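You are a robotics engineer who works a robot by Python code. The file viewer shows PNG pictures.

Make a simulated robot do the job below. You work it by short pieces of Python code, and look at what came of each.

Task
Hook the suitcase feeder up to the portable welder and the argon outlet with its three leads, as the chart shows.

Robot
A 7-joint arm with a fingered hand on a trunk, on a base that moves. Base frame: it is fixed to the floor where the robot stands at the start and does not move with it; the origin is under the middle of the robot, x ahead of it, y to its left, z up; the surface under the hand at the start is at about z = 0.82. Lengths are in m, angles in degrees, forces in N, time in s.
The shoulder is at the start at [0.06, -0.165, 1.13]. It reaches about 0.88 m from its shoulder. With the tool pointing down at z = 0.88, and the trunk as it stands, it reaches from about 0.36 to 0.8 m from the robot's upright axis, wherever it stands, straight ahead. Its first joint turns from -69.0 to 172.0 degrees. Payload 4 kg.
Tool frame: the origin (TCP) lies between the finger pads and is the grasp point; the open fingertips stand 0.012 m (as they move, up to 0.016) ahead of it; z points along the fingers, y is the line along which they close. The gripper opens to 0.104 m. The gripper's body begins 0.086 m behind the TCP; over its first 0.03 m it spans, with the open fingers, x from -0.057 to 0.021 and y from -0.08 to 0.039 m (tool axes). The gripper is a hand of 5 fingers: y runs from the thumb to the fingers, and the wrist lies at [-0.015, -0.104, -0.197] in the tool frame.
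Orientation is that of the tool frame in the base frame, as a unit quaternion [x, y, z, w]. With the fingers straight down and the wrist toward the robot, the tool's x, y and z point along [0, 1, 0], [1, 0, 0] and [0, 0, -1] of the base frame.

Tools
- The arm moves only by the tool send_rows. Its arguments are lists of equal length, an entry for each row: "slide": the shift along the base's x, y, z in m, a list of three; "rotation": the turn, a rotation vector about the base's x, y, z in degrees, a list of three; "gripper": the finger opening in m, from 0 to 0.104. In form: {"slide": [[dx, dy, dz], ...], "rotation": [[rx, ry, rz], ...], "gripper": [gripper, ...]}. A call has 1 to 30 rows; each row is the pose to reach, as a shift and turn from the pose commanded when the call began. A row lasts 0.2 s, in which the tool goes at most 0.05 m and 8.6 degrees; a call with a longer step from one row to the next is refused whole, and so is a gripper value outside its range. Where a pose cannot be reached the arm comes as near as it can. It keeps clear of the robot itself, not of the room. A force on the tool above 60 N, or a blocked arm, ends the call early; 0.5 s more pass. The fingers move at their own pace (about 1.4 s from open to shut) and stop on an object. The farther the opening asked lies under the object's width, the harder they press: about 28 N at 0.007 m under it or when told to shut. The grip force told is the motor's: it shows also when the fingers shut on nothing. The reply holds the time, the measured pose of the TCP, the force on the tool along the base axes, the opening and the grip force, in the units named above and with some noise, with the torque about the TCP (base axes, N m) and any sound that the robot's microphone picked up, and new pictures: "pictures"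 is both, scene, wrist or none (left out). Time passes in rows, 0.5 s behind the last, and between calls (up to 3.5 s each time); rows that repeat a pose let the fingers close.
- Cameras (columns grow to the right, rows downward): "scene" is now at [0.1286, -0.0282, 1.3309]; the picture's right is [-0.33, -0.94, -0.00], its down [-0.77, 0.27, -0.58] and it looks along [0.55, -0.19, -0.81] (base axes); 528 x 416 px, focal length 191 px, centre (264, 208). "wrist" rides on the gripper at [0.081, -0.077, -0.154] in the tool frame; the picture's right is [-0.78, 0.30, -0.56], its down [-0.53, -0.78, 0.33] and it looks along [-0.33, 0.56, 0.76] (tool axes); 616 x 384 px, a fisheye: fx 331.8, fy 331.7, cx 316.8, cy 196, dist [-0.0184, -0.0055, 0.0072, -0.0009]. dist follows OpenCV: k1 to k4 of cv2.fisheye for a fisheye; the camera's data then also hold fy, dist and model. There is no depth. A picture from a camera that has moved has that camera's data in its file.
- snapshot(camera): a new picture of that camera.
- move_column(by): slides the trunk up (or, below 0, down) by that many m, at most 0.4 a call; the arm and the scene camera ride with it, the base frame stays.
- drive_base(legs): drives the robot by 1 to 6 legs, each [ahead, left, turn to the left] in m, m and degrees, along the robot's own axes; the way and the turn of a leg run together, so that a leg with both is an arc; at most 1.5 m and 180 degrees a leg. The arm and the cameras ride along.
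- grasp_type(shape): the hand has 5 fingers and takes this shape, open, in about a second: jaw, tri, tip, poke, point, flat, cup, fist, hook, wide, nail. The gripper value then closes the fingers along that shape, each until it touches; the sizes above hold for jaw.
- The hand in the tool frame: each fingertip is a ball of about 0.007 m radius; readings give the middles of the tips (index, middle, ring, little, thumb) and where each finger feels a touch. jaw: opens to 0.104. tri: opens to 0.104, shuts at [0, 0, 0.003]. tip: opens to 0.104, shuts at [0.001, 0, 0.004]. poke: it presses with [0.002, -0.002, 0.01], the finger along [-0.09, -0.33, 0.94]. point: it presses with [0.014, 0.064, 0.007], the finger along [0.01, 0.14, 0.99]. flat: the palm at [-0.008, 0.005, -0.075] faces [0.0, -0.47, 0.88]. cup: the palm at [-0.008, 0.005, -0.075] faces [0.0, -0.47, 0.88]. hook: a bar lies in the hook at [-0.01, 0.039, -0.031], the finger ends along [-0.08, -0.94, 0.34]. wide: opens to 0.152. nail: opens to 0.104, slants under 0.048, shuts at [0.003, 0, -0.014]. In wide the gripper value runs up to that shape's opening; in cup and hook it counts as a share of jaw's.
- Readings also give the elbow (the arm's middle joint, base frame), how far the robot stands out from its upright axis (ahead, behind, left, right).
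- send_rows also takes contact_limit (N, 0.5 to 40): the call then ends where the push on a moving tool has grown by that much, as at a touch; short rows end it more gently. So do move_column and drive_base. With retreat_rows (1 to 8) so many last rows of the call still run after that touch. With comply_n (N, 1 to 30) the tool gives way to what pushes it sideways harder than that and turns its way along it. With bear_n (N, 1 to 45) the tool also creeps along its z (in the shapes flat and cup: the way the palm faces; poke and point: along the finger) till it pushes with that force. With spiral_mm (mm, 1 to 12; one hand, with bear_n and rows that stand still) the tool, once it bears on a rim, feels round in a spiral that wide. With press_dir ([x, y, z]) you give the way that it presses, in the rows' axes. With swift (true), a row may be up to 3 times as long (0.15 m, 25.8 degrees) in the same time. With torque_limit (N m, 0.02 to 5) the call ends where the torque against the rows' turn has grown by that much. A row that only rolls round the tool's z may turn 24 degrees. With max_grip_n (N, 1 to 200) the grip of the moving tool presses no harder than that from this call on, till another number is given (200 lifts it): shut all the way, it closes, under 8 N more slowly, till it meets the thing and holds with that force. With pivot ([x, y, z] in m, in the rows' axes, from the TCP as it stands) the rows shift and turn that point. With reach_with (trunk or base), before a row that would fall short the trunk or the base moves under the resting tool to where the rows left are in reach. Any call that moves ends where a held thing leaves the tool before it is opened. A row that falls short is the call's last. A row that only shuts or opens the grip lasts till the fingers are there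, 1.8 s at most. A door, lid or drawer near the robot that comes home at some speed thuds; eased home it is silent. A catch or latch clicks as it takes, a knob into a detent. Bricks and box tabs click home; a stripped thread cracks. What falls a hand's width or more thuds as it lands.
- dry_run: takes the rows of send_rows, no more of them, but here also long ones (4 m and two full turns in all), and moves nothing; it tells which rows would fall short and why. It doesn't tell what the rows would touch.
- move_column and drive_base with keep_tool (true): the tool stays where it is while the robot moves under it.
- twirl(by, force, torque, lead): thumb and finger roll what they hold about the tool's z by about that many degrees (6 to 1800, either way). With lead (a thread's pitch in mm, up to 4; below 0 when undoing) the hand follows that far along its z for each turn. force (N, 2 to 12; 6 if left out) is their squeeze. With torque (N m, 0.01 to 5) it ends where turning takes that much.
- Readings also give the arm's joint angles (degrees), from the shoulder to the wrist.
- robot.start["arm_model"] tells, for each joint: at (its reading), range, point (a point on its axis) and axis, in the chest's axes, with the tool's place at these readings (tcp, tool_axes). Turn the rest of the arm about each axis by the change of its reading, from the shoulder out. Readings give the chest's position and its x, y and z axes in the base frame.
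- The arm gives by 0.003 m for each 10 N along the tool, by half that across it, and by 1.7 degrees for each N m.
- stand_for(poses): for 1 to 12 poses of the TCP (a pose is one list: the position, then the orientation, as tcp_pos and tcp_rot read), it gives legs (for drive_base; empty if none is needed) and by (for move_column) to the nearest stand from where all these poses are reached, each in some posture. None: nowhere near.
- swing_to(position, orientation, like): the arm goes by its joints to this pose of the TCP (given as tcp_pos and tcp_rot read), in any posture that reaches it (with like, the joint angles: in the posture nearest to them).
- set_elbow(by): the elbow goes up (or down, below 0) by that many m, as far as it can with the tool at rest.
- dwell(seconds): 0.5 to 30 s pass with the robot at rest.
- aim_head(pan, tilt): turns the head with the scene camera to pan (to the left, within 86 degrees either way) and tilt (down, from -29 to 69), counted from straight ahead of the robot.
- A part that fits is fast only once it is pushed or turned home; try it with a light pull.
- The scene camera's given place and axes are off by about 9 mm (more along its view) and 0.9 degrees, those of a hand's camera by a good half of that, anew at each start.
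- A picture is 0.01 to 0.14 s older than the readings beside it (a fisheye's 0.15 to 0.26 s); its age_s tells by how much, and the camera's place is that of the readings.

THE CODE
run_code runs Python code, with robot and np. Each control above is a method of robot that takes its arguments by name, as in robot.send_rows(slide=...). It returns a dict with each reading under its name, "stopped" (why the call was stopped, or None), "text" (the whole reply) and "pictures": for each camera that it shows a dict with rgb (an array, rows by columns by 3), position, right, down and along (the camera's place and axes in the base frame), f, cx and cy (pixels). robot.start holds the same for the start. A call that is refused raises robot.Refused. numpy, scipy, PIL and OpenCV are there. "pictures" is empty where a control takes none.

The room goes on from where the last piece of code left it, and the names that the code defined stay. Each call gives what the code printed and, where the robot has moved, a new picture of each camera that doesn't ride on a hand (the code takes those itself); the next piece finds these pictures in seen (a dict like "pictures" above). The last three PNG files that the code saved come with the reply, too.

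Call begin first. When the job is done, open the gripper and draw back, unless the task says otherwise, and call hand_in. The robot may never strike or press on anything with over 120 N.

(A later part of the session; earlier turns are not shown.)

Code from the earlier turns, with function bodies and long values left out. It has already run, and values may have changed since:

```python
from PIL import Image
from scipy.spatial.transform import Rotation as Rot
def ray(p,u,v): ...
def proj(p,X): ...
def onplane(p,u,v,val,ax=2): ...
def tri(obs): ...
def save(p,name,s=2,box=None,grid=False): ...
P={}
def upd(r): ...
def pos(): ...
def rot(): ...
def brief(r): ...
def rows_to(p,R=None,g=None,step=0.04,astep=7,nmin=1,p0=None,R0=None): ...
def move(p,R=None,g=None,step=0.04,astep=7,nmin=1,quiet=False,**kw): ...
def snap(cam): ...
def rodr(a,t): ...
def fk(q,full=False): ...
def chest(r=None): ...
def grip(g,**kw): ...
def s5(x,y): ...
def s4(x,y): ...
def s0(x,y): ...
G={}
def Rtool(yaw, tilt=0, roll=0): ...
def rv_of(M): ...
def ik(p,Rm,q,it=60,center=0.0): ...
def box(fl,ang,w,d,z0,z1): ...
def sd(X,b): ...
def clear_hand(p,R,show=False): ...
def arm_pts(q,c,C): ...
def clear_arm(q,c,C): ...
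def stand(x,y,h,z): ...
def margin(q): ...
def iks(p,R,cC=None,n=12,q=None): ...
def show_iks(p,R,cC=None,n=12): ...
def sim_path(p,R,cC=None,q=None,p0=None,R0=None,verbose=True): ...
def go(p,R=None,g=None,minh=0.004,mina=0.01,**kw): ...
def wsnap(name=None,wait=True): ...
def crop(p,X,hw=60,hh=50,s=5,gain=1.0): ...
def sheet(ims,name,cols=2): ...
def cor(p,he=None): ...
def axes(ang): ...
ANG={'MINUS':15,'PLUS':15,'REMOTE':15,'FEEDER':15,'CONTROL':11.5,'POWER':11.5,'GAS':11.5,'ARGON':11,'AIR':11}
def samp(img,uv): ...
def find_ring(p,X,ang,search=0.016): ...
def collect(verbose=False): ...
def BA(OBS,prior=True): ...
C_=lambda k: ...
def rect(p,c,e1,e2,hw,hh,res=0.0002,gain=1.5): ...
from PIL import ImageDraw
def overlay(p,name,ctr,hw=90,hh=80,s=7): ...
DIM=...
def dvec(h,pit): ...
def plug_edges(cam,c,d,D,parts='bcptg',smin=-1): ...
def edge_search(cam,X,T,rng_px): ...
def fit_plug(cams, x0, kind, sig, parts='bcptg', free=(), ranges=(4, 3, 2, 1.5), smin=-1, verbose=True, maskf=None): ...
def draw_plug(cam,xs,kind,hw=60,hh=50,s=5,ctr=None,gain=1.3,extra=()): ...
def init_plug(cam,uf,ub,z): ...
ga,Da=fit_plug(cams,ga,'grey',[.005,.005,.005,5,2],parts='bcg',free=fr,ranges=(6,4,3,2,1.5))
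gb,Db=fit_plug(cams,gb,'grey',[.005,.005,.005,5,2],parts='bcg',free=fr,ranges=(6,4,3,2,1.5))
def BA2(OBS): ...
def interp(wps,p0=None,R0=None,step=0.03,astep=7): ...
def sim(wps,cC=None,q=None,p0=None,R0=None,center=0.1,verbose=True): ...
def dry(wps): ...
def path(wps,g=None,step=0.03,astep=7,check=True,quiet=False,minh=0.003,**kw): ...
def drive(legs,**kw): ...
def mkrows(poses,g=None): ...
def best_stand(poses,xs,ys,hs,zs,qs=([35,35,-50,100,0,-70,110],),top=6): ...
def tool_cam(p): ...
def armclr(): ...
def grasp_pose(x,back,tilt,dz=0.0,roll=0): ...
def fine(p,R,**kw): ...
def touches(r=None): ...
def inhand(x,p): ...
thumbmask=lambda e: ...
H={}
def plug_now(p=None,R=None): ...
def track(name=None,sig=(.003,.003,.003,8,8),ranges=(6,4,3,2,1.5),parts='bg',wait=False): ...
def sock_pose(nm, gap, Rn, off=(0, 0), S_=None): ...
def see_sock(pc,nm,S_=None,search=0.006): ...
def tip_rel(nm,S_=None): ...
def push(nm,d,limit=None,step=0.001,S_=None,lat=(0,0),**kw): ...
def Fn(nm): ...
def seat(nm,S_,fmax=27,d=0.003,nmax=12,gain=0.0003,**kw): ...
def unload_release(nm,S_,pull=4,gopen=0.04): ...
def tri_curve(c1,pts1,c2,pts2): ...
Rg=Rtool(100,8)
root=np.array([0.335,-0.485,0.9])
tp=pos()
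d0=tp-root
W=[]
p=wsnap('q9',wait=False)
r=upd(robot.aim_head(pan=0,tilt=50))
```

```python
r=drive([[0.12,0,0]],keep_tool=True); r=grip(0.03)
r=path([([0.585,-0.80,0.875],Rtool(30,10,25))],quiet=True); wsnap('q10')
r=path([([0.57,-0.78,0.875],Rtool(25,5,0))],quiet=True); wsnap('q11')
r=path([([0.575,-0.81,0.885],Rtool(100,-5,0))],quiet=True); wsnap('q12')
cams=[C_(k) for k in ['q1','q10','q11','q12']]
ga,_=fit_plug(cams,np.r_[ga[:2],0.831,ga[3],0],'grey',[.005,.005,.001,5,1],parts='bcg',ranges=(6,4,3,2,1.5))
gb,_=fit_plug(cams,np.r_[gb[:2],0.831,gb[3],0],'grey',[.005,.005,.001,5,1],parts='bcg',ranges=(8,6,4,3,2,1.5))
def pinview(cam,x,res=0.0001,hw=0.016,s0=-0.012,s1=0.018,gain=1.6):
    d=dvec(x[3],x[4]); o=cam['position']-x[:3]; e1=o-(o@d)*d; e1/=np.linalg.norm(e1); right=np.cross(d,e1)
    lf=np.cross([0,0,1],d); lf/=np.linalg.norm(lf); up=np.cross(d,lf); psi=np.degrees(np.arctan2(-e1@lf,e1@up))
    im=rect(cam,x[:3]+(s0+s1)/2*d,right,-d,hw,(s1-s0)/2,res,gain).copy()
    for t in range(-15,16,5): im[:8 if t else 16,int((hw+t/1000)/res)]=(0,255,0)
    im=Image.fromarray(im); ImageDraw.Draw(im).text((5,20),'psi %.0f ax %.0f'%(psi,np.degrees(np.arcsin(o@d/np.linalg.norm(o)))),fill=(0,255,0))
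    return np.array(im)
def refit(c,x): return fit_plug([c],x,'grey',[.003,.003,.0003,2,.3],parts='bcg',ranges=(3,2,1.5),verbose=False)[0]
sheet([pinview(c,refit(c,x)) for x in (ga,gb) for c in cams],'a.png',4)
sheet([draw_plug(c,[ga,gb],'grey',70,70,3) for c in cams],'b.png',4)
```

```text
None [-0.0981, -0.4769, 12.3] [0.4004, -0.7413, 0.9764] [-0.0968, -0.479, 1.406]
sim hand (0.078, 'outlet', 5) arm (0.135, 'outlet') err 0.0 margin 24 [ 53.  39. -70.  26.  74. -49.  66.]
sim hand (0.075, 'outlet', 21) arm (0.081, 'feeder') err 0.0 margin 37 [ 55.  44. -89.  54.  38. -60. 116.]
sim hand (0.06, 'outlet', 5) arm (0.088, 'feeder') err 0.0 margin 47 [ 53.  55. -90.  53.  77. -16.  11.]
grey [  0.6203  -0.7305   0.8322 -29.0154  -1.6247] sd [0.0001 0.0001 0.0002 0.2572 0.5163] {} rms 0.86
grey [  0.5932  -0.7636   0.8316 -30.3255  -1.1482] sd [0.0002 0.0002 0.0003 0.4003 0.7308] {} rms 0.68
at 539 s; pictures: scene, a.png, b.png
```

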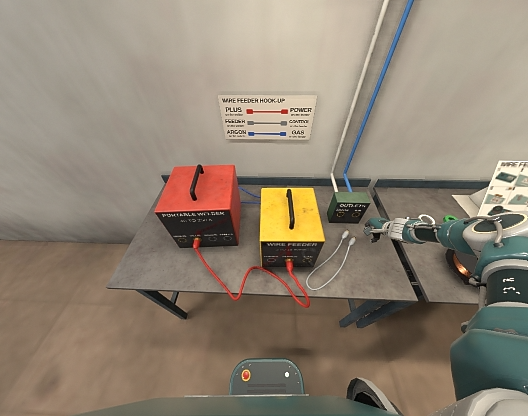

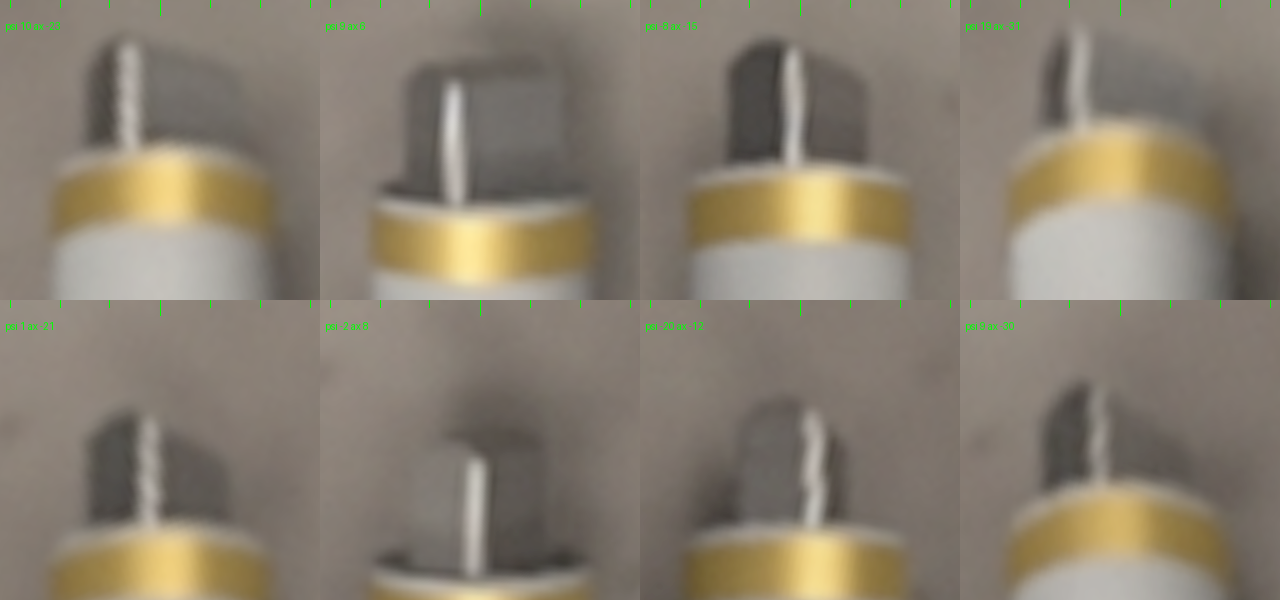

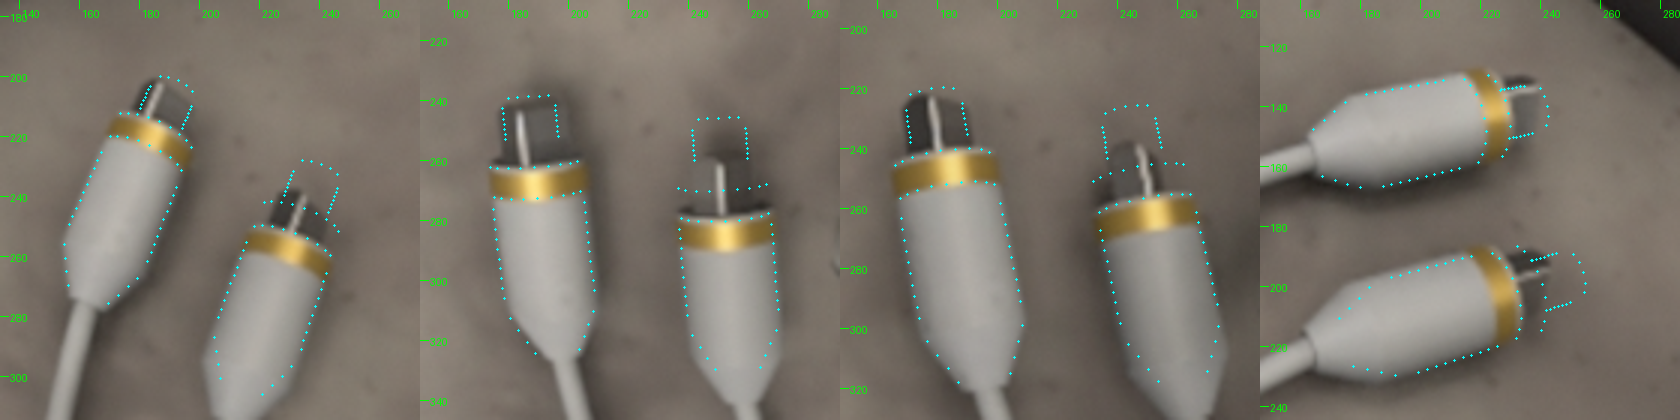

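```python
DIM['grey'].update(R=0.0105,Lp=0.012,c0=0.001,c1=0.0078,Lb=0.035,Lc=0.012,rc=0.0045)
gb=np.r_[gb[:3]-0.0068*dvec(gb[3],0),gb[3],0]; gb[2]=0.831
gb,_=fit_plug(cams,gb,'grey',[.003,.003,.001,5,1],parts='bcg',ranges=(4,3,2,1.5))
tp,Rg=grasp_pose(np.r_[gb[:2],0.831,gb[3],0],0.022,15,0.0); print(tp,clear_hand(tp,Rg))
n,v,z=axes(11); Ri=Rtool(11,15,-55); pi=G['CONTROL']-0.022*n; print(clear_hand(pi,Ri))
QS=([35,35,-50,100,0,-70,110],)
o=best_stand([(tp,Rg)],[-0.1,0,0.05],[-0.55,-0.45,-0.35,-0.25],[-25,-8,12],[1.3,1.41],top=5)
o=best_stand([(pi,Rtool(11,15,-20)),(pi,Ri)],[-0.3,-0.2,-0.1],[-0.1,0.05,0.2,0.35],[-40,-20,0,12],[1.15,1.3,1.41],top=8)
```

```text
grey [  0.5874  -0.7604   0.8309 -30.3389  -0.9669] sd [0.0001 0.0001 0.0002 0.2436 0.4878] {} rms 0.64
[ 0.5676 -0.7488  0.8346] {'table': (-0.0, 1), 'feeder': (0.019, 20), 'outlet': (0.024, 21)}
{'feeder': (0.004, 0), 'table': (0.042, 20), 'welder': (0.062, 21)}
(27, 0.016, (0.05, -0.35, 12, 1.41)) [ 15.  36. -22.  61.   6. -88. 144.]
(24, 0.018, (0, -0.45, 12, 1.41)) [ 27.  23. -24.  51.  -3. -91. 145.]
(24, 0.018, (0.05, -0.45, -8, 1.41)) [ 31.   8. -35.  49. -11. -91. 143.]
(19, 0.018, (0, -0.55, 12, 1.41)) [ 29.  13. -24.  49.  -9. -96. 150.]
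(19, 0.018, (0.05, -0.55, -8, 1.41)) [ 32.  -2. -37.  45. -16. -96. 149.]
(51, 0.041, (-0.1, 0.35, -20, 1.15)) [ 50.  56. -43.  66.  17. -55.  78.] [ 37.  52. -43.  68. -39. -54. 113.]
(44, 0.041, (-0.3, 0.2, 0, 1.15)) [ 51.  52. -40.  60.   8. -68.  88.] [ 45.  48. -50.  59. -33. -71. 112.]
(42, 0.041, (-0.2, 0.2, 0, 1.3)) [ 25.  58. -38.  70.   2. -61. 110.] [ 24.  46. -45.  57. -44. -73. 130.]
(42, 0.041, (-0.2, 0.35, 12, 1.15)) [ -5.  86. -11.  57.  35. -42.  95.] [ -4.  73. -12.  60. -27. -57. 129.]
(42, 0.041, (-0.1, 0.2, -20, 1.3)) [ 32.  48. -48.  81.  -4. -64. 104.] [ 28.  38. -54.  68. -51. -73. 125.]
(41, 0.041, (-0.3, 0.2, 12, 1.15)) [ 32.  69. -28.  67.  15. -68.  94.] [ 27.  63. -36.  66. -28. -74. 115.]
(40, 0.041, (-0.2, 0.2, -20, 1.15)) [ 54.  41. -49.  74.   6. -74.  88.] [ 48.  38. -59.  72. -36. -75. 108.]
(40, 0.041, (-0.1, 0.2, -40, 1.15)) [ 56.  29. -56.  82.   5. -75.  85.] [ 48.  28. -66.  80. -40. -73. 104.]
at 539 s; pictures: none, as the robot has not moved
```

```python
r=path([([0.56,-0.82,0.95],Rtool(60,10)),([0.56,-0.82,0.95],Rtool(10,15))],quiet=True); brief(r)
r=drive([[0.14,0.09,-8]],keep_tool=True); r=grip(0.03); brief(r)
W=[(tp+[-0.01,-0.03,0.07],Rtool(-25,15)),(tp+[0,0,0.04],Rg),(tp,Rg)]; sim(W); print(dry(W))
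```

```text
sim hand (0.062, 'outlet', 5) arm (0.13, 'feeder') err 0.0 margin 16 [ 40.  52. -57.  71.  25. -75. 124.]
stopped: None | tcp_pos: [0.5572, -0.8174, 0.95] | tcp_rot: [0.988, 0.086, 0.13, -0.011] | wrist_force: [0.4, -0.2, 0.0] | wrist_torque: [0.01, -0.02, -0.01] | width: 0.0293 | grasp_force: 0.0 | joint angles: [66.7, 55.9, -102.5, 72.6, 41.7, -66.2, 139.4]
   > joints allow a turn about the tool's z of: [70.0, -90.0]
None [0.0257, -0.3622, 4.2] [0.5553, -0.8182, 0.9505] [0.0268, -0.3677, 1.4051]
stopped: None | tcp_pos: [0.5556, -0.818, 0.9503] | tcp_rot: [0.988, 0.084, 0.129, -0.011] | wrist_force: [0.2, 0.5, 0.4] | wrist_torque: [-0.01, -0.01, 0.01] | width: 0.0293 | grasp_force: 0.1 | joint angles: [63.4, 69.1, -103.3, 88.5, 32.9, -61.4, 140.2]
   > mean force: [0.05, -0.18, -0.03]
   > joints allow a turn about the tool's z of: [100.0, -70.0]
sim hand (0.019, 'feeder', 20) arm (0.019, 'feeder') err 0.0 margin 19 [ 34.  33. -51.  51.  18. -86. 150.]
every row is in reach
at 547 s; pictures: scene
```

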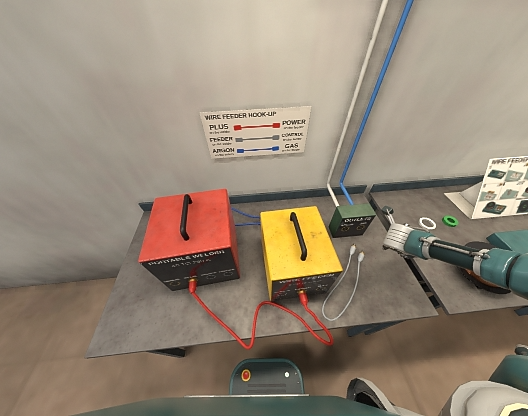

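```python
r=path(W[:2],step=0.02,astep=5,contact_limit=6); print(armclr(),r['elbow'])
p=wsnap('q13'); gb,_=fit_plug([cor(p)],np.r_[gb[:2],0.831,gb[3],0],'grey',[.004,.004,.0005,5,.7],parts='bg',ranges=(4,3,2,1.5),maskf=thumbmask)
Image.fromarray(draw_plug(cor(p),gb,'grey',100,80,5)).save('a.png'); Image.fromarray(pinview(cor(p),gb)).resize((640,600)).save('b.png')
```

```text
sim hand (0.022, 'feeder', 20) arm (0.021, 'feeder') err 0.0 margin 19 [ 38.  40. -59.  61.  26. -91. 153.]
stopped: None | tcp_pos: [0.5647, -0.7486, 0.875] | tcp_rot: [0.956, -0.261, 0.127, 0.034] | wrist_force: [1.5, -0.8, 0.8] | wrist_torque: [0.0, 0.02, -0.02] | width: 0.0293 | grasp_force: 0.1 | joint angles: [56.6, 43.9, -96.8, 63.5, 50.1, -81.8, 166.4]
   > joints allow a turn about the tool's z of: [60.0, -140.0]
(0.021, 'feeder') [0.3268, -0.7252, 1.26]
grey [  0.5871  -0.7598   0.8313 -30.3547   0.0047] sd [0.0002 0.0002 0.0005 0.7666 0.6681] {} rms 0.67
at 552 s; pictures: scene, a.png, b.png
```

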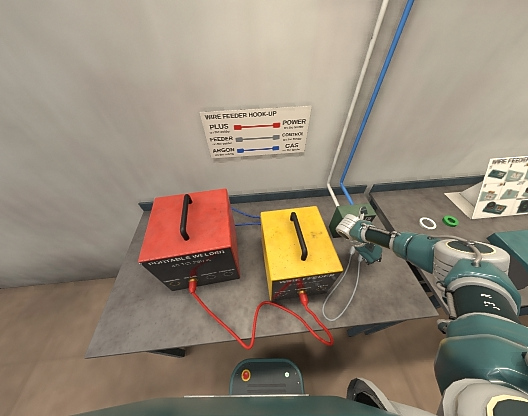

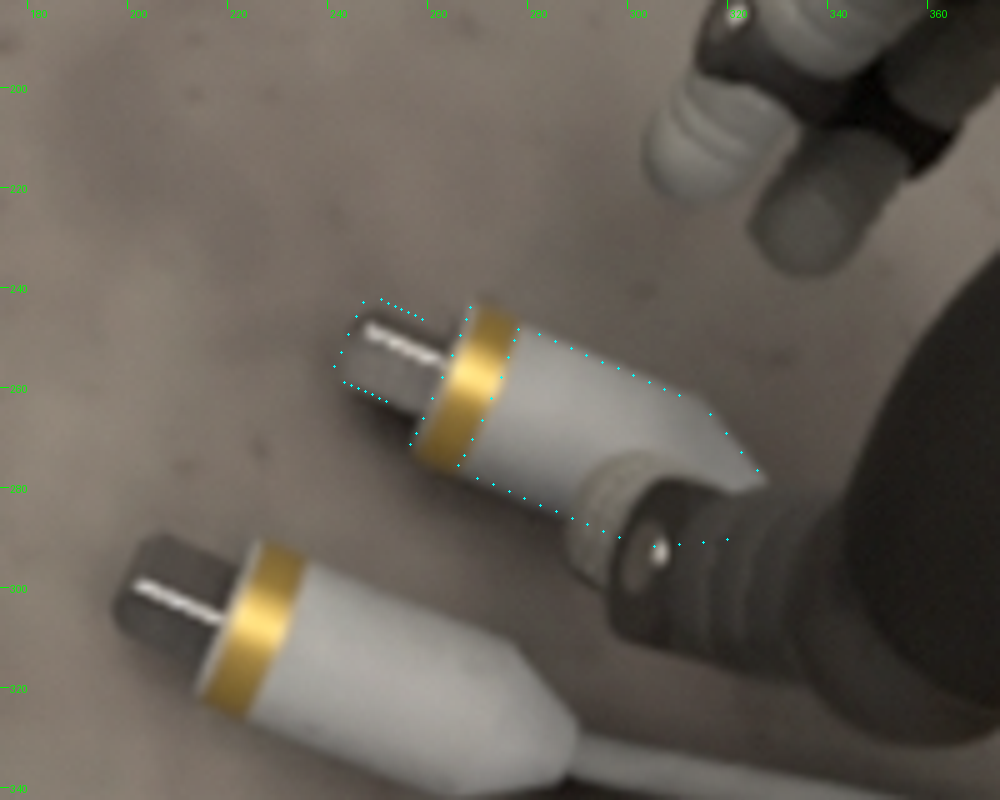

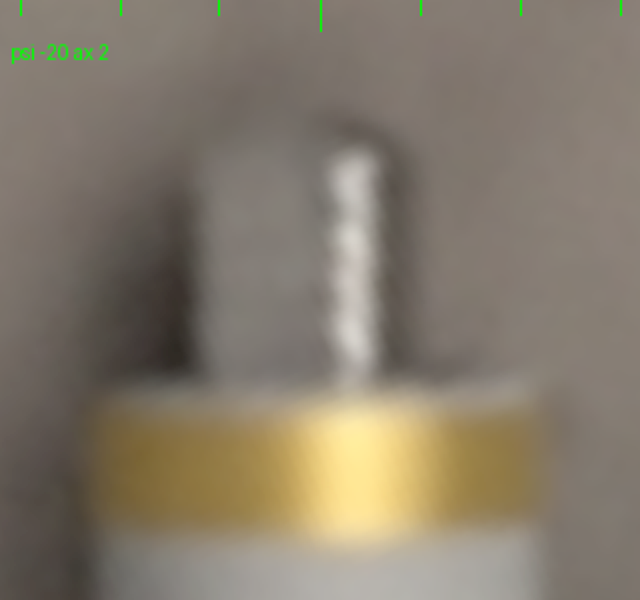

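```python
tp,Rg=grasp_pose(gb,0.022,15,0.0)
r=fine(tp+[0,0,0.018],Rg,contact_limit=5); r=fine(tp+[0,0,0.004],Rg,step=0.004,contact_limit=4); r=move(tp,Rg,step=0.002,contact_limit=3)
r=grip(0.003,max_grip_n=18); brief(r)
p=wsnap('q14',wait=False); xh,_=fit_plug([cor(p)],np.r_[gb[:2],0.831,gb[3],0],'grey',[.004,.004,.0007,10,1],parts='bg',ranges=(4,3,2,1.5),maskf=thumbmask)
H['kind']='grey'; H['c'],H['d']=inhand(xh,p); print(H)
Image.fromarray(draw_plug(cor(p),xh,'grey',70,50,6)).save('a.png'); Image.fromarray(pinview(cor(p),xh)).resize((640,600)).save('b.png')
```

```text
stopped: None | tcp_pos: [0.5678, -0.7473, 0.8355] | tcp_rot: [0.956, -0.262, 0.126, 0.032] | wrist_force: [1.8, 0.4, 0.2] | wrist_torque: [0.0, -0.02, -0.02] | width: 0.0295 | grasp_force: 0.1 | joint angles: [52.9, 38.4, -95.9, 53.3, 49.7, -77.0, 164.3]
   > joints allow a turn about the tool's z of: [50.0, -140.0]
stopped: None | tcp_pos: [0.5676, -0.7475, 0.8356] | tcp_rot: [0.956, -0.262, 0.125, 0.033] | wrist_force: [-0.7, -0.7, 0.4] | wrist_torque: [0.02, -0.01, -0.02] | width: 0.0148 | grasp_force: 18.5 | joint angles: [52.9, 38.4, -96.0, 53.3, 49.7, -77.0, 164.4]
   > mean force: [-0.14, 0.05, 0.17]
   > touch: [[0.0088, 0.0097, 0.0047], [-0.0075, 0.0101, 0.0044], -, -, [-0.0001, -0.0115, 0.0035]]
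   > joints allow a turn about the tool's z of: [50.0, -140.0]
grey [  0.5881  -0.7594   0.831  -28.7741   0.5168] sd [0.0003 0.0003 0.0007 0.6604 0.8814] {} rms 0.53
{'c': array([ 0.0217, -0.0002,  0.0105]), 'd': array([ 0.9683, -0.0325,  0.2477]), 'kind': 'grey'}
at 558 s; pictures: scene, a.png, b.png
```

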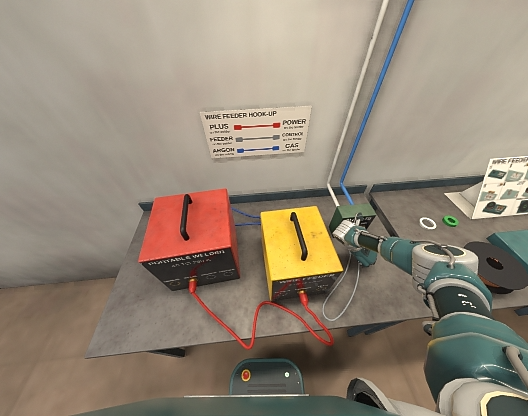

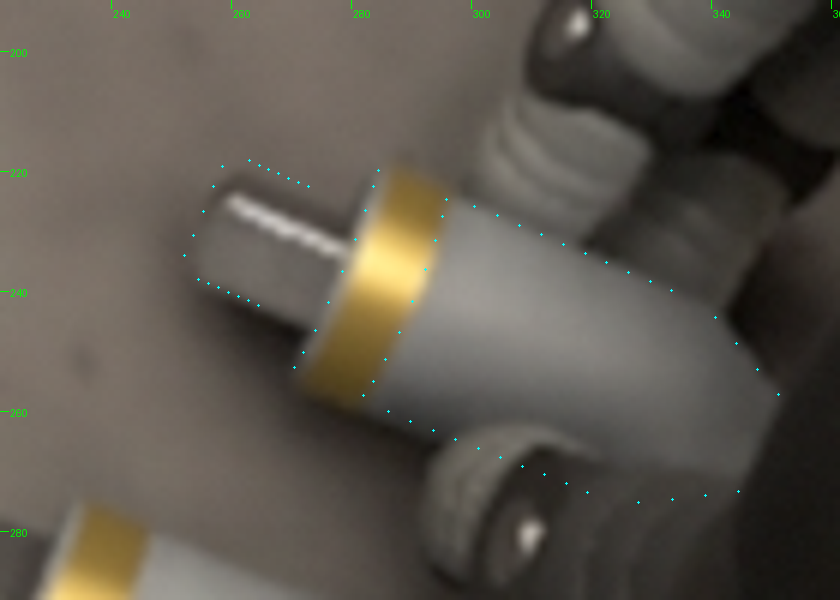

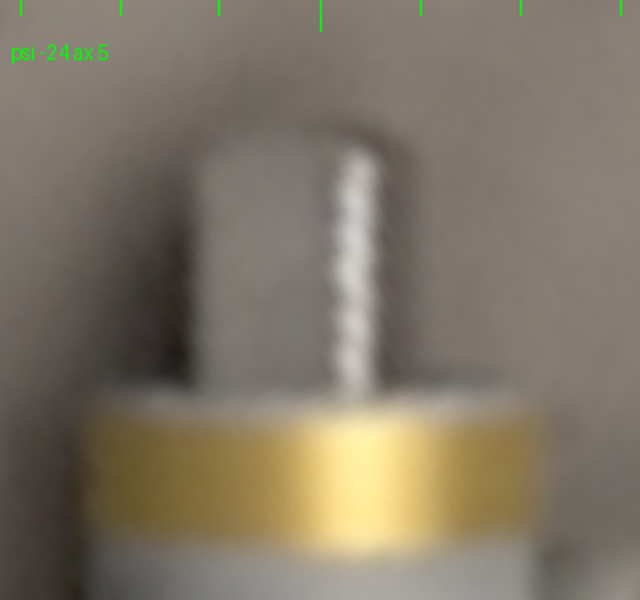

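```python
r=path([(pos()+[-0.015,-0.015,0.05],rot()),([0.47,-0.78,0.96],Rtool(0,15))],step=0.02,contact_limit=6)
r=drive([[-0.18,0,0]])
r=drive([[0,0.2,0]]); brief(r)
r=upd(robot.aim_head(pan=-10,tilt=50)); save(r['pictures']['scene'],'b.png',4,box=(130,100,430,330))
pc,x=track('q15'); save(pc,'a.png',1.5)
```

```text
sim hand (0.025, 'feeder', 20) arm (0.024, 'feeder') err 0.0 margin 9 [ 25.  73. -61. 106.  25. -81. 147.]
stopped: None | tcp_pos: [0.4736, -0.7826, 0.9605] | tcp_rot: [0.991, 0.003, 0.13, -0.001] | wrist_force: [-0.3, -0.1, -0.4] | wrist_torque: [-0.02, -0.02, -0.01] | width: 0.0152 | grasp_force: 18.2 | joint angles: [59.3, 74.4, -102.0, 106.2, 30.5, -76.3, 155.5]
   > touch: [[0.0083, 0.0102, 0.0046], [-0.0093, 0.0095, 0.0033], -, -, [0.0004, -0.0121, 0.0029]]
   > joints allow a turn about the tool's z of: [40.0, -100.0]
drive clearance (0.091, 'feeder') (0.09, 'feeder')
None [-0.1502, -0.3742, 4.0] [0.2967, -0.7947, 0.9631] [-0.1479, -0.3787, 1.4079]
drive clearance (0.103, 'feeder') (0.149, 'feeder')
None [-0.166, -0.1769, 3.8] [0.2814, -0.5991, 0.9618] [-0.1598, -0.1814, 1.4059]
stopped: None | tcp_pos: [0.2814, -0.5991, 0.9618] | tcp_rot: [0.992, -0.001, 0.129, 0.0] | wrist_force: [-0.3, 0.5, -0.8] | wrist_torque: [0.03, -0.01, -0.02] | width: 0.0157 | grasp_force: 18.3 | joint angles: [59.3, 74.5, -102.0, 106.3, 30.4, -76.3, 155.6]
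   > touch: [[0.0082, 0.0103, 0.0049], [-0.008, 0.0093, 0.0029], -, -, [0.0006, -0.0119, 0.0027]]
in hand c [0.0225 0.0009 0.0124] tilt 11.2 yaw -3.0 at x=0 [0.     0.0021 0.008 ] | world [ 0.3064 -0.6004  0.9553  2.9198  3.6059]
at 570 s; pictures: scene, b.png, a.png
```

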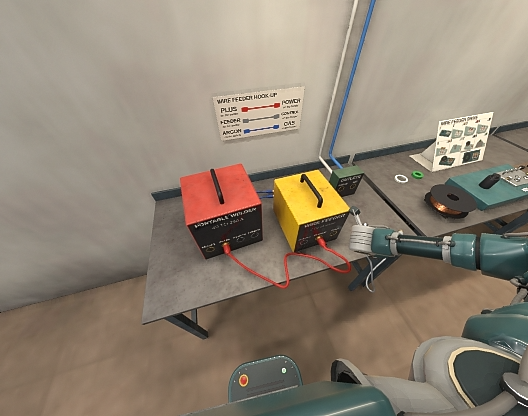

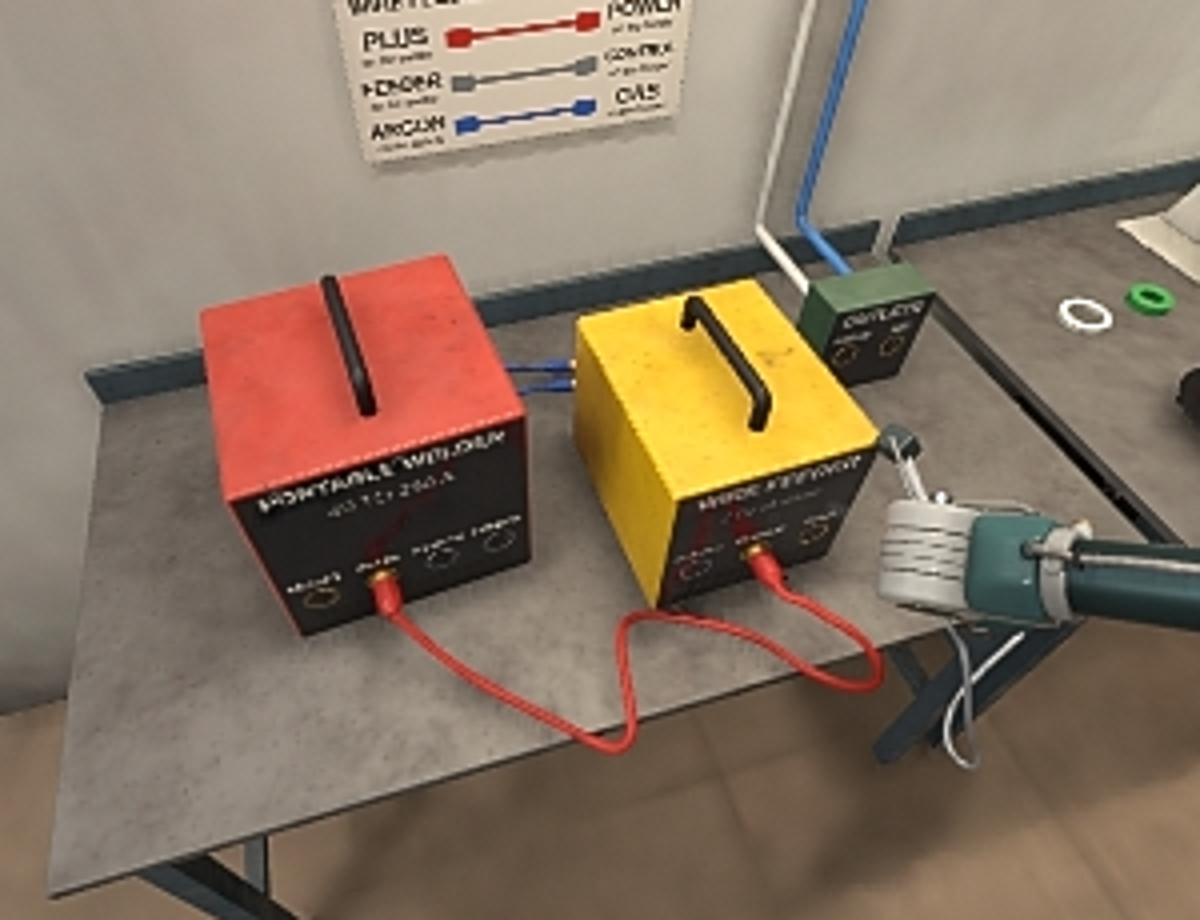

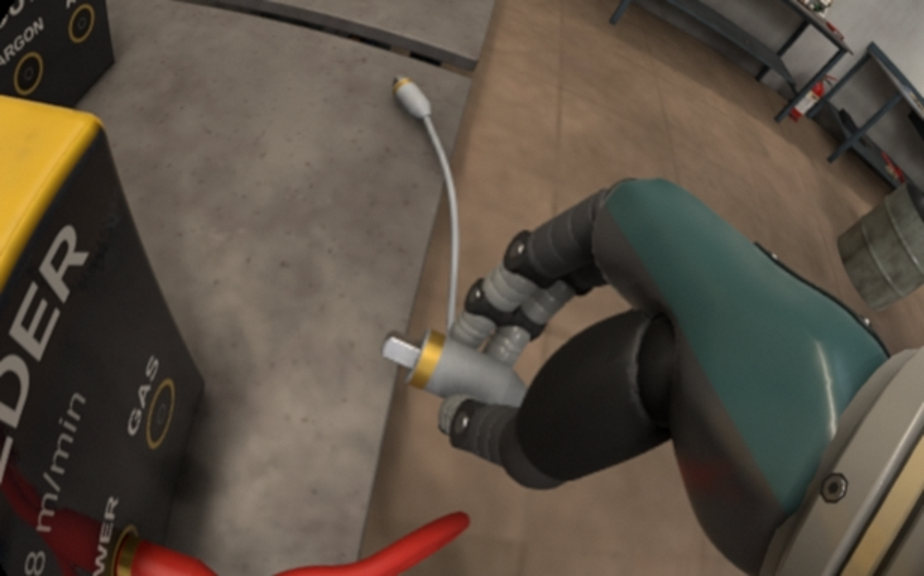

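```python
print(onplane(pc,266,55,0.831),onplane(pc,284,77,0.831))
r=path([([0.30,-0.62,1.08],Rtool(15,30)),([0.38,-0.66,1.22],Rtool(30,45))],step=0.015,astep=5)
p=wsnap('q16',wait=False); save(p,'a.png',1.5)
r=upd(robot.aim_head(pan=-20,tilt=45)); P['s11']=r['pictures']['scene']; save(P['s11'],'b.png',4,box=(130,100,430,330))
```

```text
[ 0.4139 -0.9032  0.831 ] [ 0.373 -0.874  0.831]
sim hand (0.104, 'feeder', 0) arm (0.17, 'feeder') err 0.0 margin 19 [ 59. 102. -74. 107.  44. -31. 118.]
stopped: None | tcp_pos: [0.3797, -0.6612, 1.2193] | tcp_rot: [0.893, 0.239, 0.37, -0.097] | wrist_force: [-0.6, -0.2, -0.6] | wrist_torque: [-0.04, 0.0, -0.02] | width: 0.0156 | grasp_force: 18.1 | joint angles: [67.3, 101.4, -80.5, 107.9, 44.4, -32.5, 116.1]
   > touch: [[0.0075, 0.0103, 0.0053], [-0.0077, 0.0097, 0.0033], -, -, [0.0, -0.011, 0.0029]]
   > joints allow a turn about the tool's z of: [130.0, -360.0]
at 577 s; pictures: scene, a.png, b.png
```

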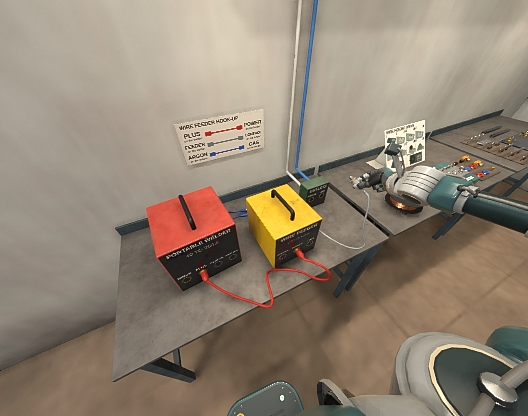

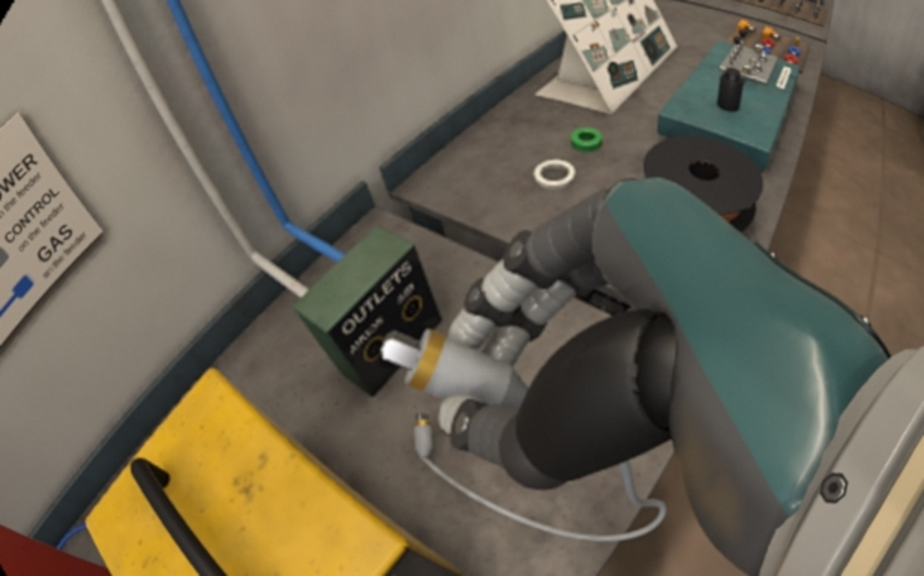

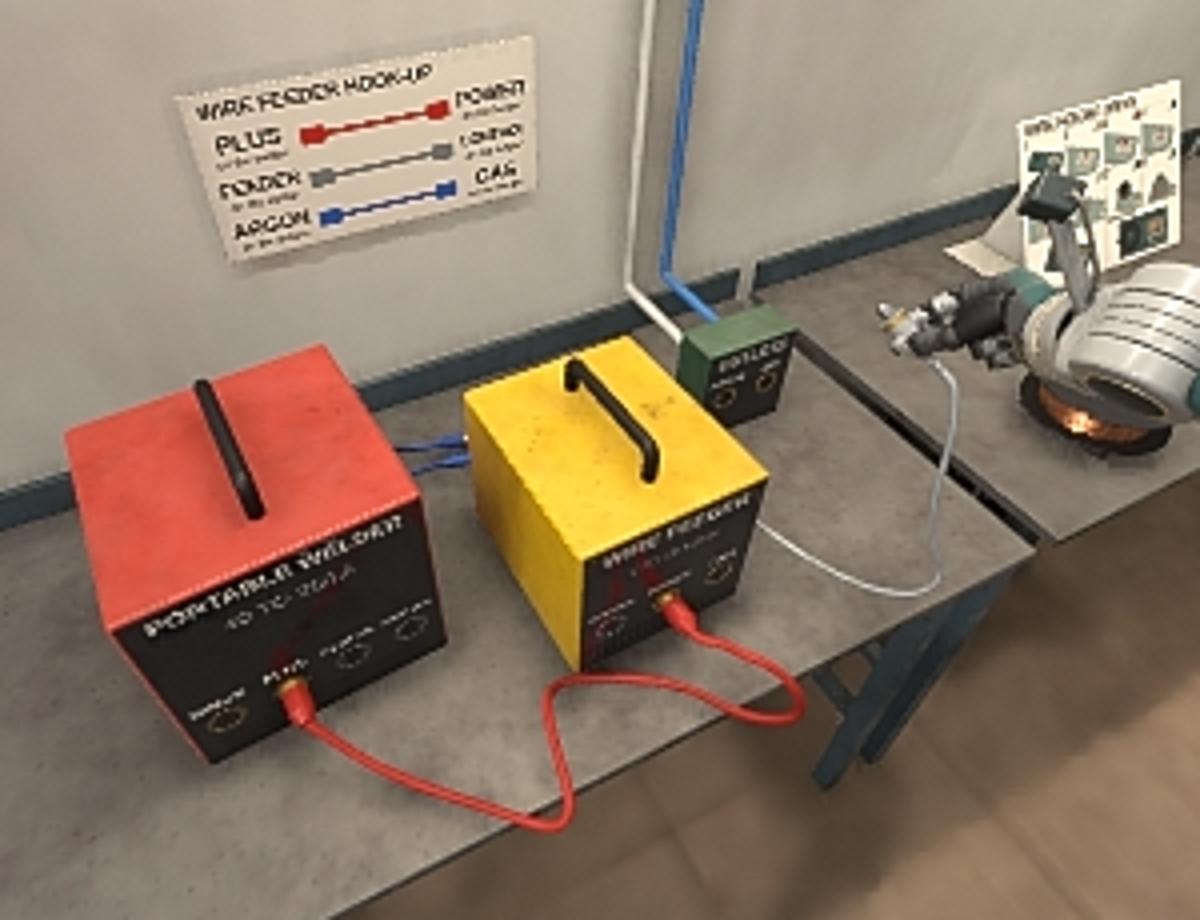

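```python
print(onplane(cor(P['q16']),281,282,0.831),onplane(cor(P['q16']),283,305,0.831))
r=path([([0.33,-0.58,1.19],Rtool(25,40))],step=0.015,astep=5,quiet=True)
r=drive([[0,0.17,0]])
r=path([([0.315,-0.41,1.08],Rtool(20,30,-10))],step=0.015,astep=5)
p=wsnap('q17',wait=False); save(p,'a.png',1.5)
r=upd(robot.aim_head(pan=-30,tilt=45)); P['s11']=r['pictures']['scene']; save(P['s11'],'b.png',4,box=(130,100,430,330))
```

```text
[ 0.5855 -0.6693  0.831 ] [ 0.5475 -0.6423  0.831 ]
sim hand (0.151, 'feeder', 1) arm (0.314, 'hF') err 0.0 margin 17 [ 69. 101. -86. 127.  29. -53. 135.]
drive clearance (0.129, 'hF') (0.311, 'feeder')
None [-0.179, -0.0138, 3.8] [0.3187, -0.4143, 1.1917] [-0.172, -0.0187, 1.403]
sim hand (0.055, 'feeder', 0) arm (0.218, 'feeder') err 0.0 margin 17 [ 53.  86. -87. 122.   8. -72. 148.]
stopped: None | tcp_pos: [0.3155, -0.4096, 1.0801] | tcp_rot: [0.944, 0.193, 0.267, 0.036] | wrist_force: [0.0, 0.3, -0.8] | wrist_torque: [-0.01, -0.06, -0.01] | width: 0.0149 | grasp_force: 18.1 | joint angles: [57.4, 86.0, -92.5, 122.2, 8.4, -71.4, 148.1]
   > touch: [[0.0078, 0.0097, 0.0052], [-0.008, 0.0095, 0.003], -, -, [0.0006, -0.0119, 0.0024]]
   > joints allow a turn about the tool's z of: [50.0, -80.0]
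at 585 s; pictures: scene, a.png, b.png
```

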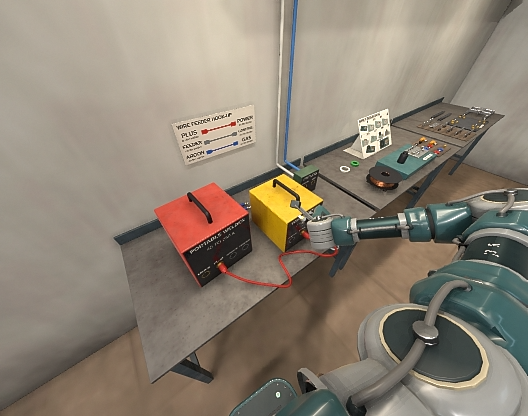

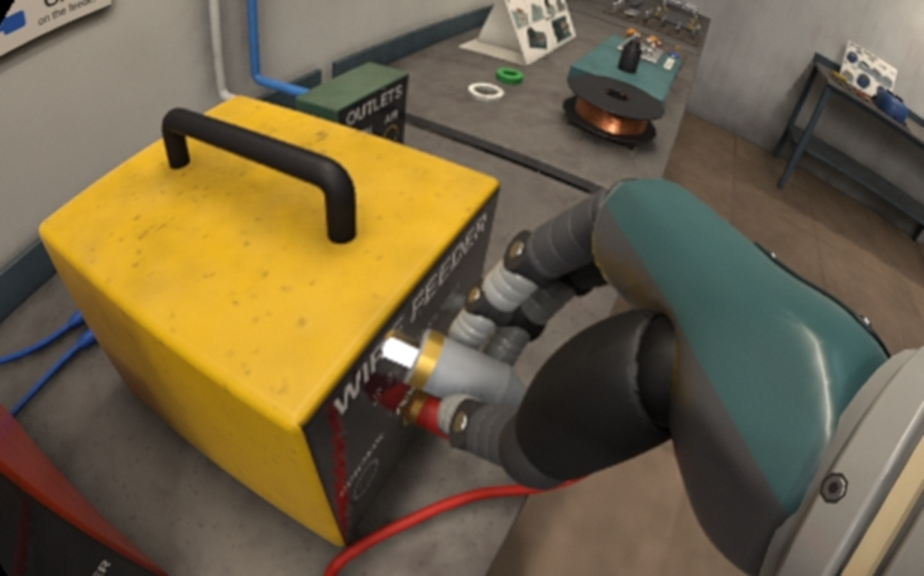

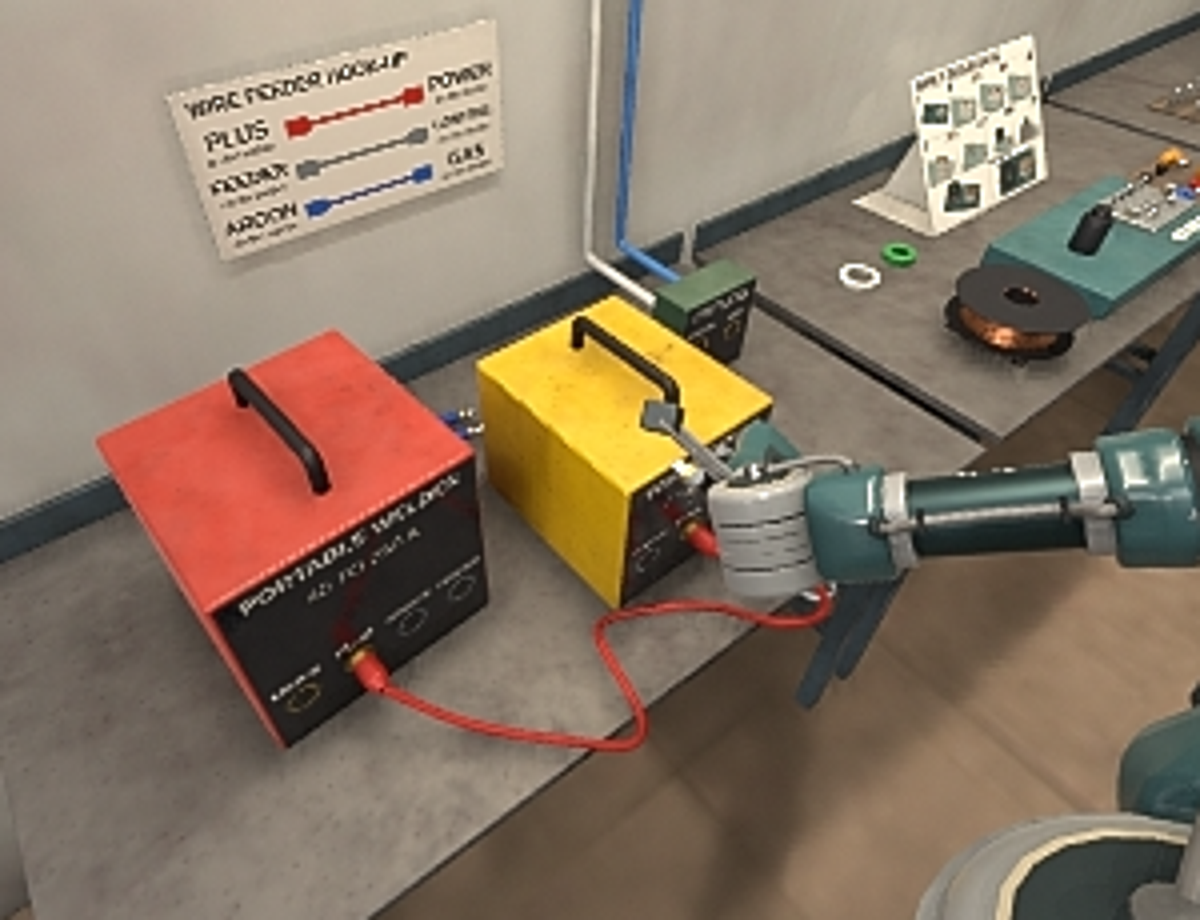

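```python
H['c'],H['d']=inhand(xh,P['q14'])
r=drive([[-0.02,0.18,-5]],keep_tool=True); r=upd(robot.move_column(by=-0.13,keep_tool=True))
pi,Ri=sock_pose('CONTROL',0.025,Rtool(11,15,-53))
r=path([([0.305,-0.41,0.99],Rtool(15,20,-35)),(pi+[-0.01,0,0.02],Ri),(pi,Ri)],step=0.015,astep=5,contact_limit=6); print(armclr())
pc,x=track('q18'); Sk=see_sock(pc,'CONTROL'); print(tip_rel('CONTROL',Sk))
Image.fromarray(draw_plug(pc,x,'grey',100,70,6,extra=[Sk])).save('a.png'); save(pc,'b.png',1.5); Image.fromarray(pinview(pc,x)).resize((640,600)).save('c.png')
```

```text
None [-0.1953, 0.1658, -1.2] [0.3164, -0.4093, 1.0804] [-0.1958, 0.1601, 1.4045]
sim hand (0.043, 'feeder', 0) arm (0.051, 'table') err 0.0 margin 22 [ 32.  58. -68.  78. -26. -90. 134.]
stopped: None | tcp_pos: [0.3151, -0.4083, 0.8968] | tcp_rot: [0.878, 0.129, 0.161, 0.432] | wrist_force: [0.7, -0.5, -0.5] | wrist_torque: [0.0, -0.02, 0.02] | width: 0.0155 | grasp_force: 18.3 | joint angles: [48.4, 59.7, -94.0, 78.2, -15.0, -93.1, 142.8]
   > touch: [[0.0081, 0.0103, 0.0036], [-0.008, 0.0104, 0.0042], -, -, [-0.0001, -0.0118, 0.0035]]
   > joints allow a turn about the tool's z of: [290.0, -110.0]
(0.052, 'table')
in hand c [ 0.0216 -0.0008  0.009 ] tilt 14.6 yaw -0.1 at x=0 [ 0.     -0.0008  0.0034] | world [ 0.3383 -0.4064  0.8947  9.9987  1.1318]
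ring not found
[-23.4   1.   -0.7]
at 600 s; pictures: scene, a.png, b.png, c.png
```

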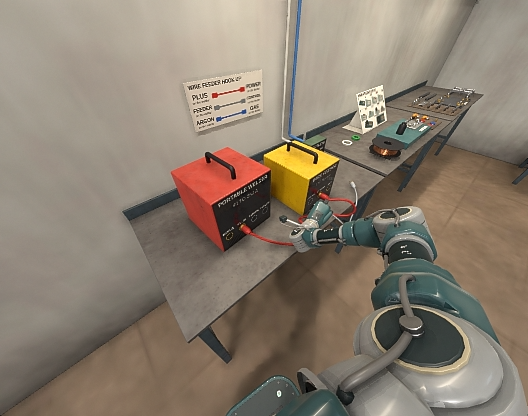

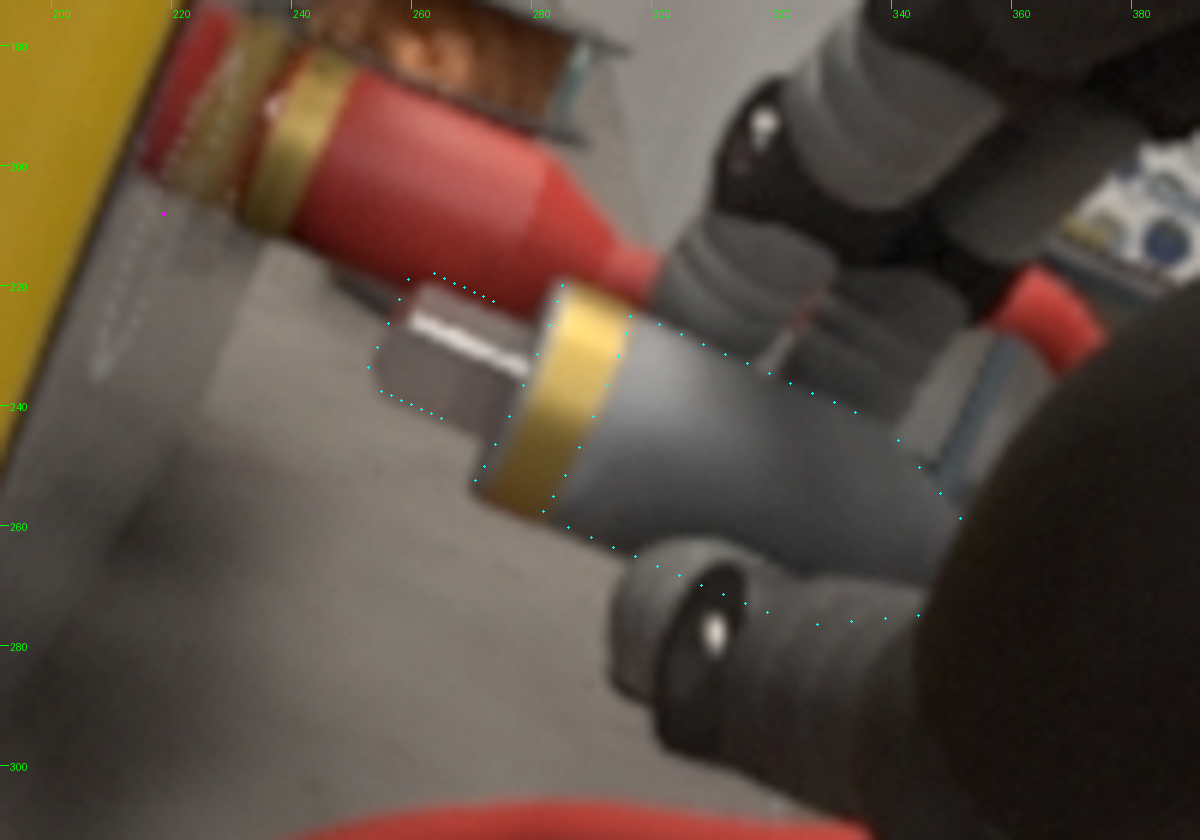

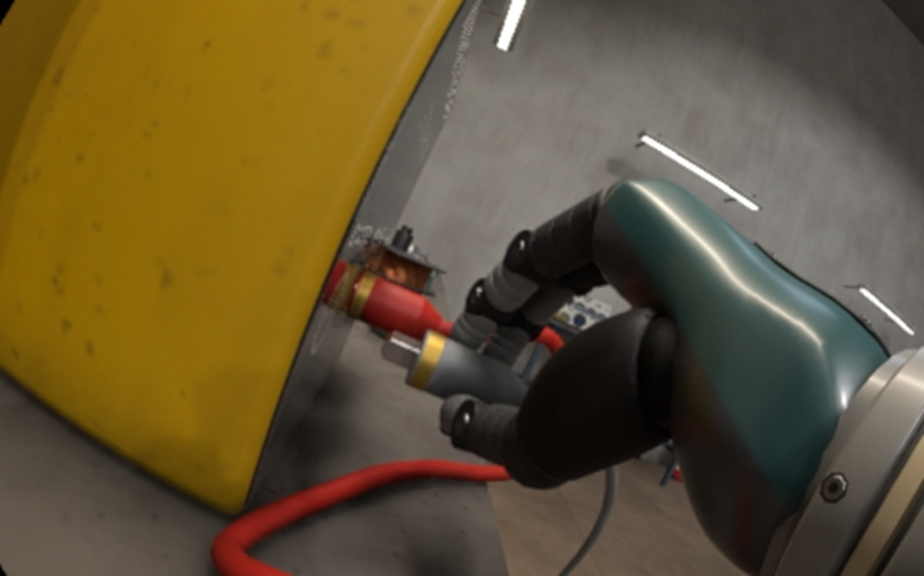

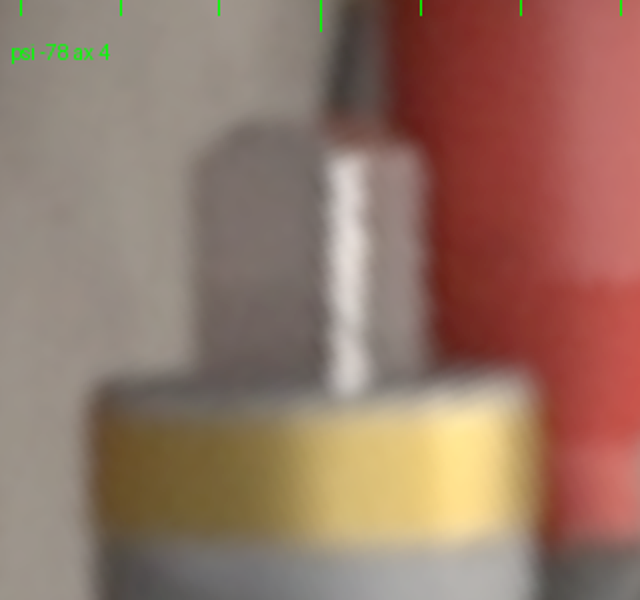

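```python
print(onplane(seen['scene'],352,183,0.831))
n,v,z=axes(11); Sk=G['CONTROL']+[0,0,-0.0006]
Rn=Rot.from_rotvec(n*4,degrees=True)*rot()
pi,Ri=sock_pose('CONTROL',0.012,Rn,S_=Sk); r=fine(pi,Ri,step=0.006)
def ringpts(X,nm,r=0.0158,N=24):
    n,v,z=axes(ANG[nm]); th=np.linspace(0,2*np.pi,N,endpoint=False); return X+r*(np.outer(np.cos(th),v)+np.outer(np.sin(th),z))
pc,x=track('q19',sig=(.001,.001,.001,2,2),ranges=(3,2,1.5)); print(tip_rel('CONTROL',Sk)); i1=draw_plug(pc,x,'grey',80,50,5,extra=ringpts(Sk,'CONTROL'),gain=1.6)
pi,Ri=sock_pose('CONTROL',0.004,rot(),S_=Sk); r=fine(pi,Ri,step=0.004); print(tip_rel('CONTROL',Sk))
r=push('CONTROL',0.014,limit=5,S_=Sk)
p=wsnap('q20',wait=False); sheet([i1,draw_plug(cor(p),plug_now(),'grey',80,50,5,extra=ringpts(Sk,'CONTROL'),gain=1.6)],'a.png',1); print(touches())
```

```text
[ 0.4074 -0.7391  0.831 ]
in hand c [ 0.0211 -0.0015  0.0092] tilt 14.1 yaw 0.6 at x=0 [ 0.     -0.0017  0.0039] | world [ 0.3497 -0.4043  0.8948 10.6584  0.8773]
[-11.8   1.    0. ]
[-4.8 -2.1 -0.3]
tip [-0.1 -0.2 -0.2] F n,v,z [-3.9  1.4 -0.6] T [-0.02  0.    0.04] w 0.0147 17.5 ['stopped in row 9: the force on the tool changed by as much as was aske']
touch: [[0.008, 0.0093, 0.0048], [-0.0082, 0.0108, 0.0036], -, -, [-0.0001, -0.0121, 0.0029]]
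at 607 s; pictures: scene, a.png
```

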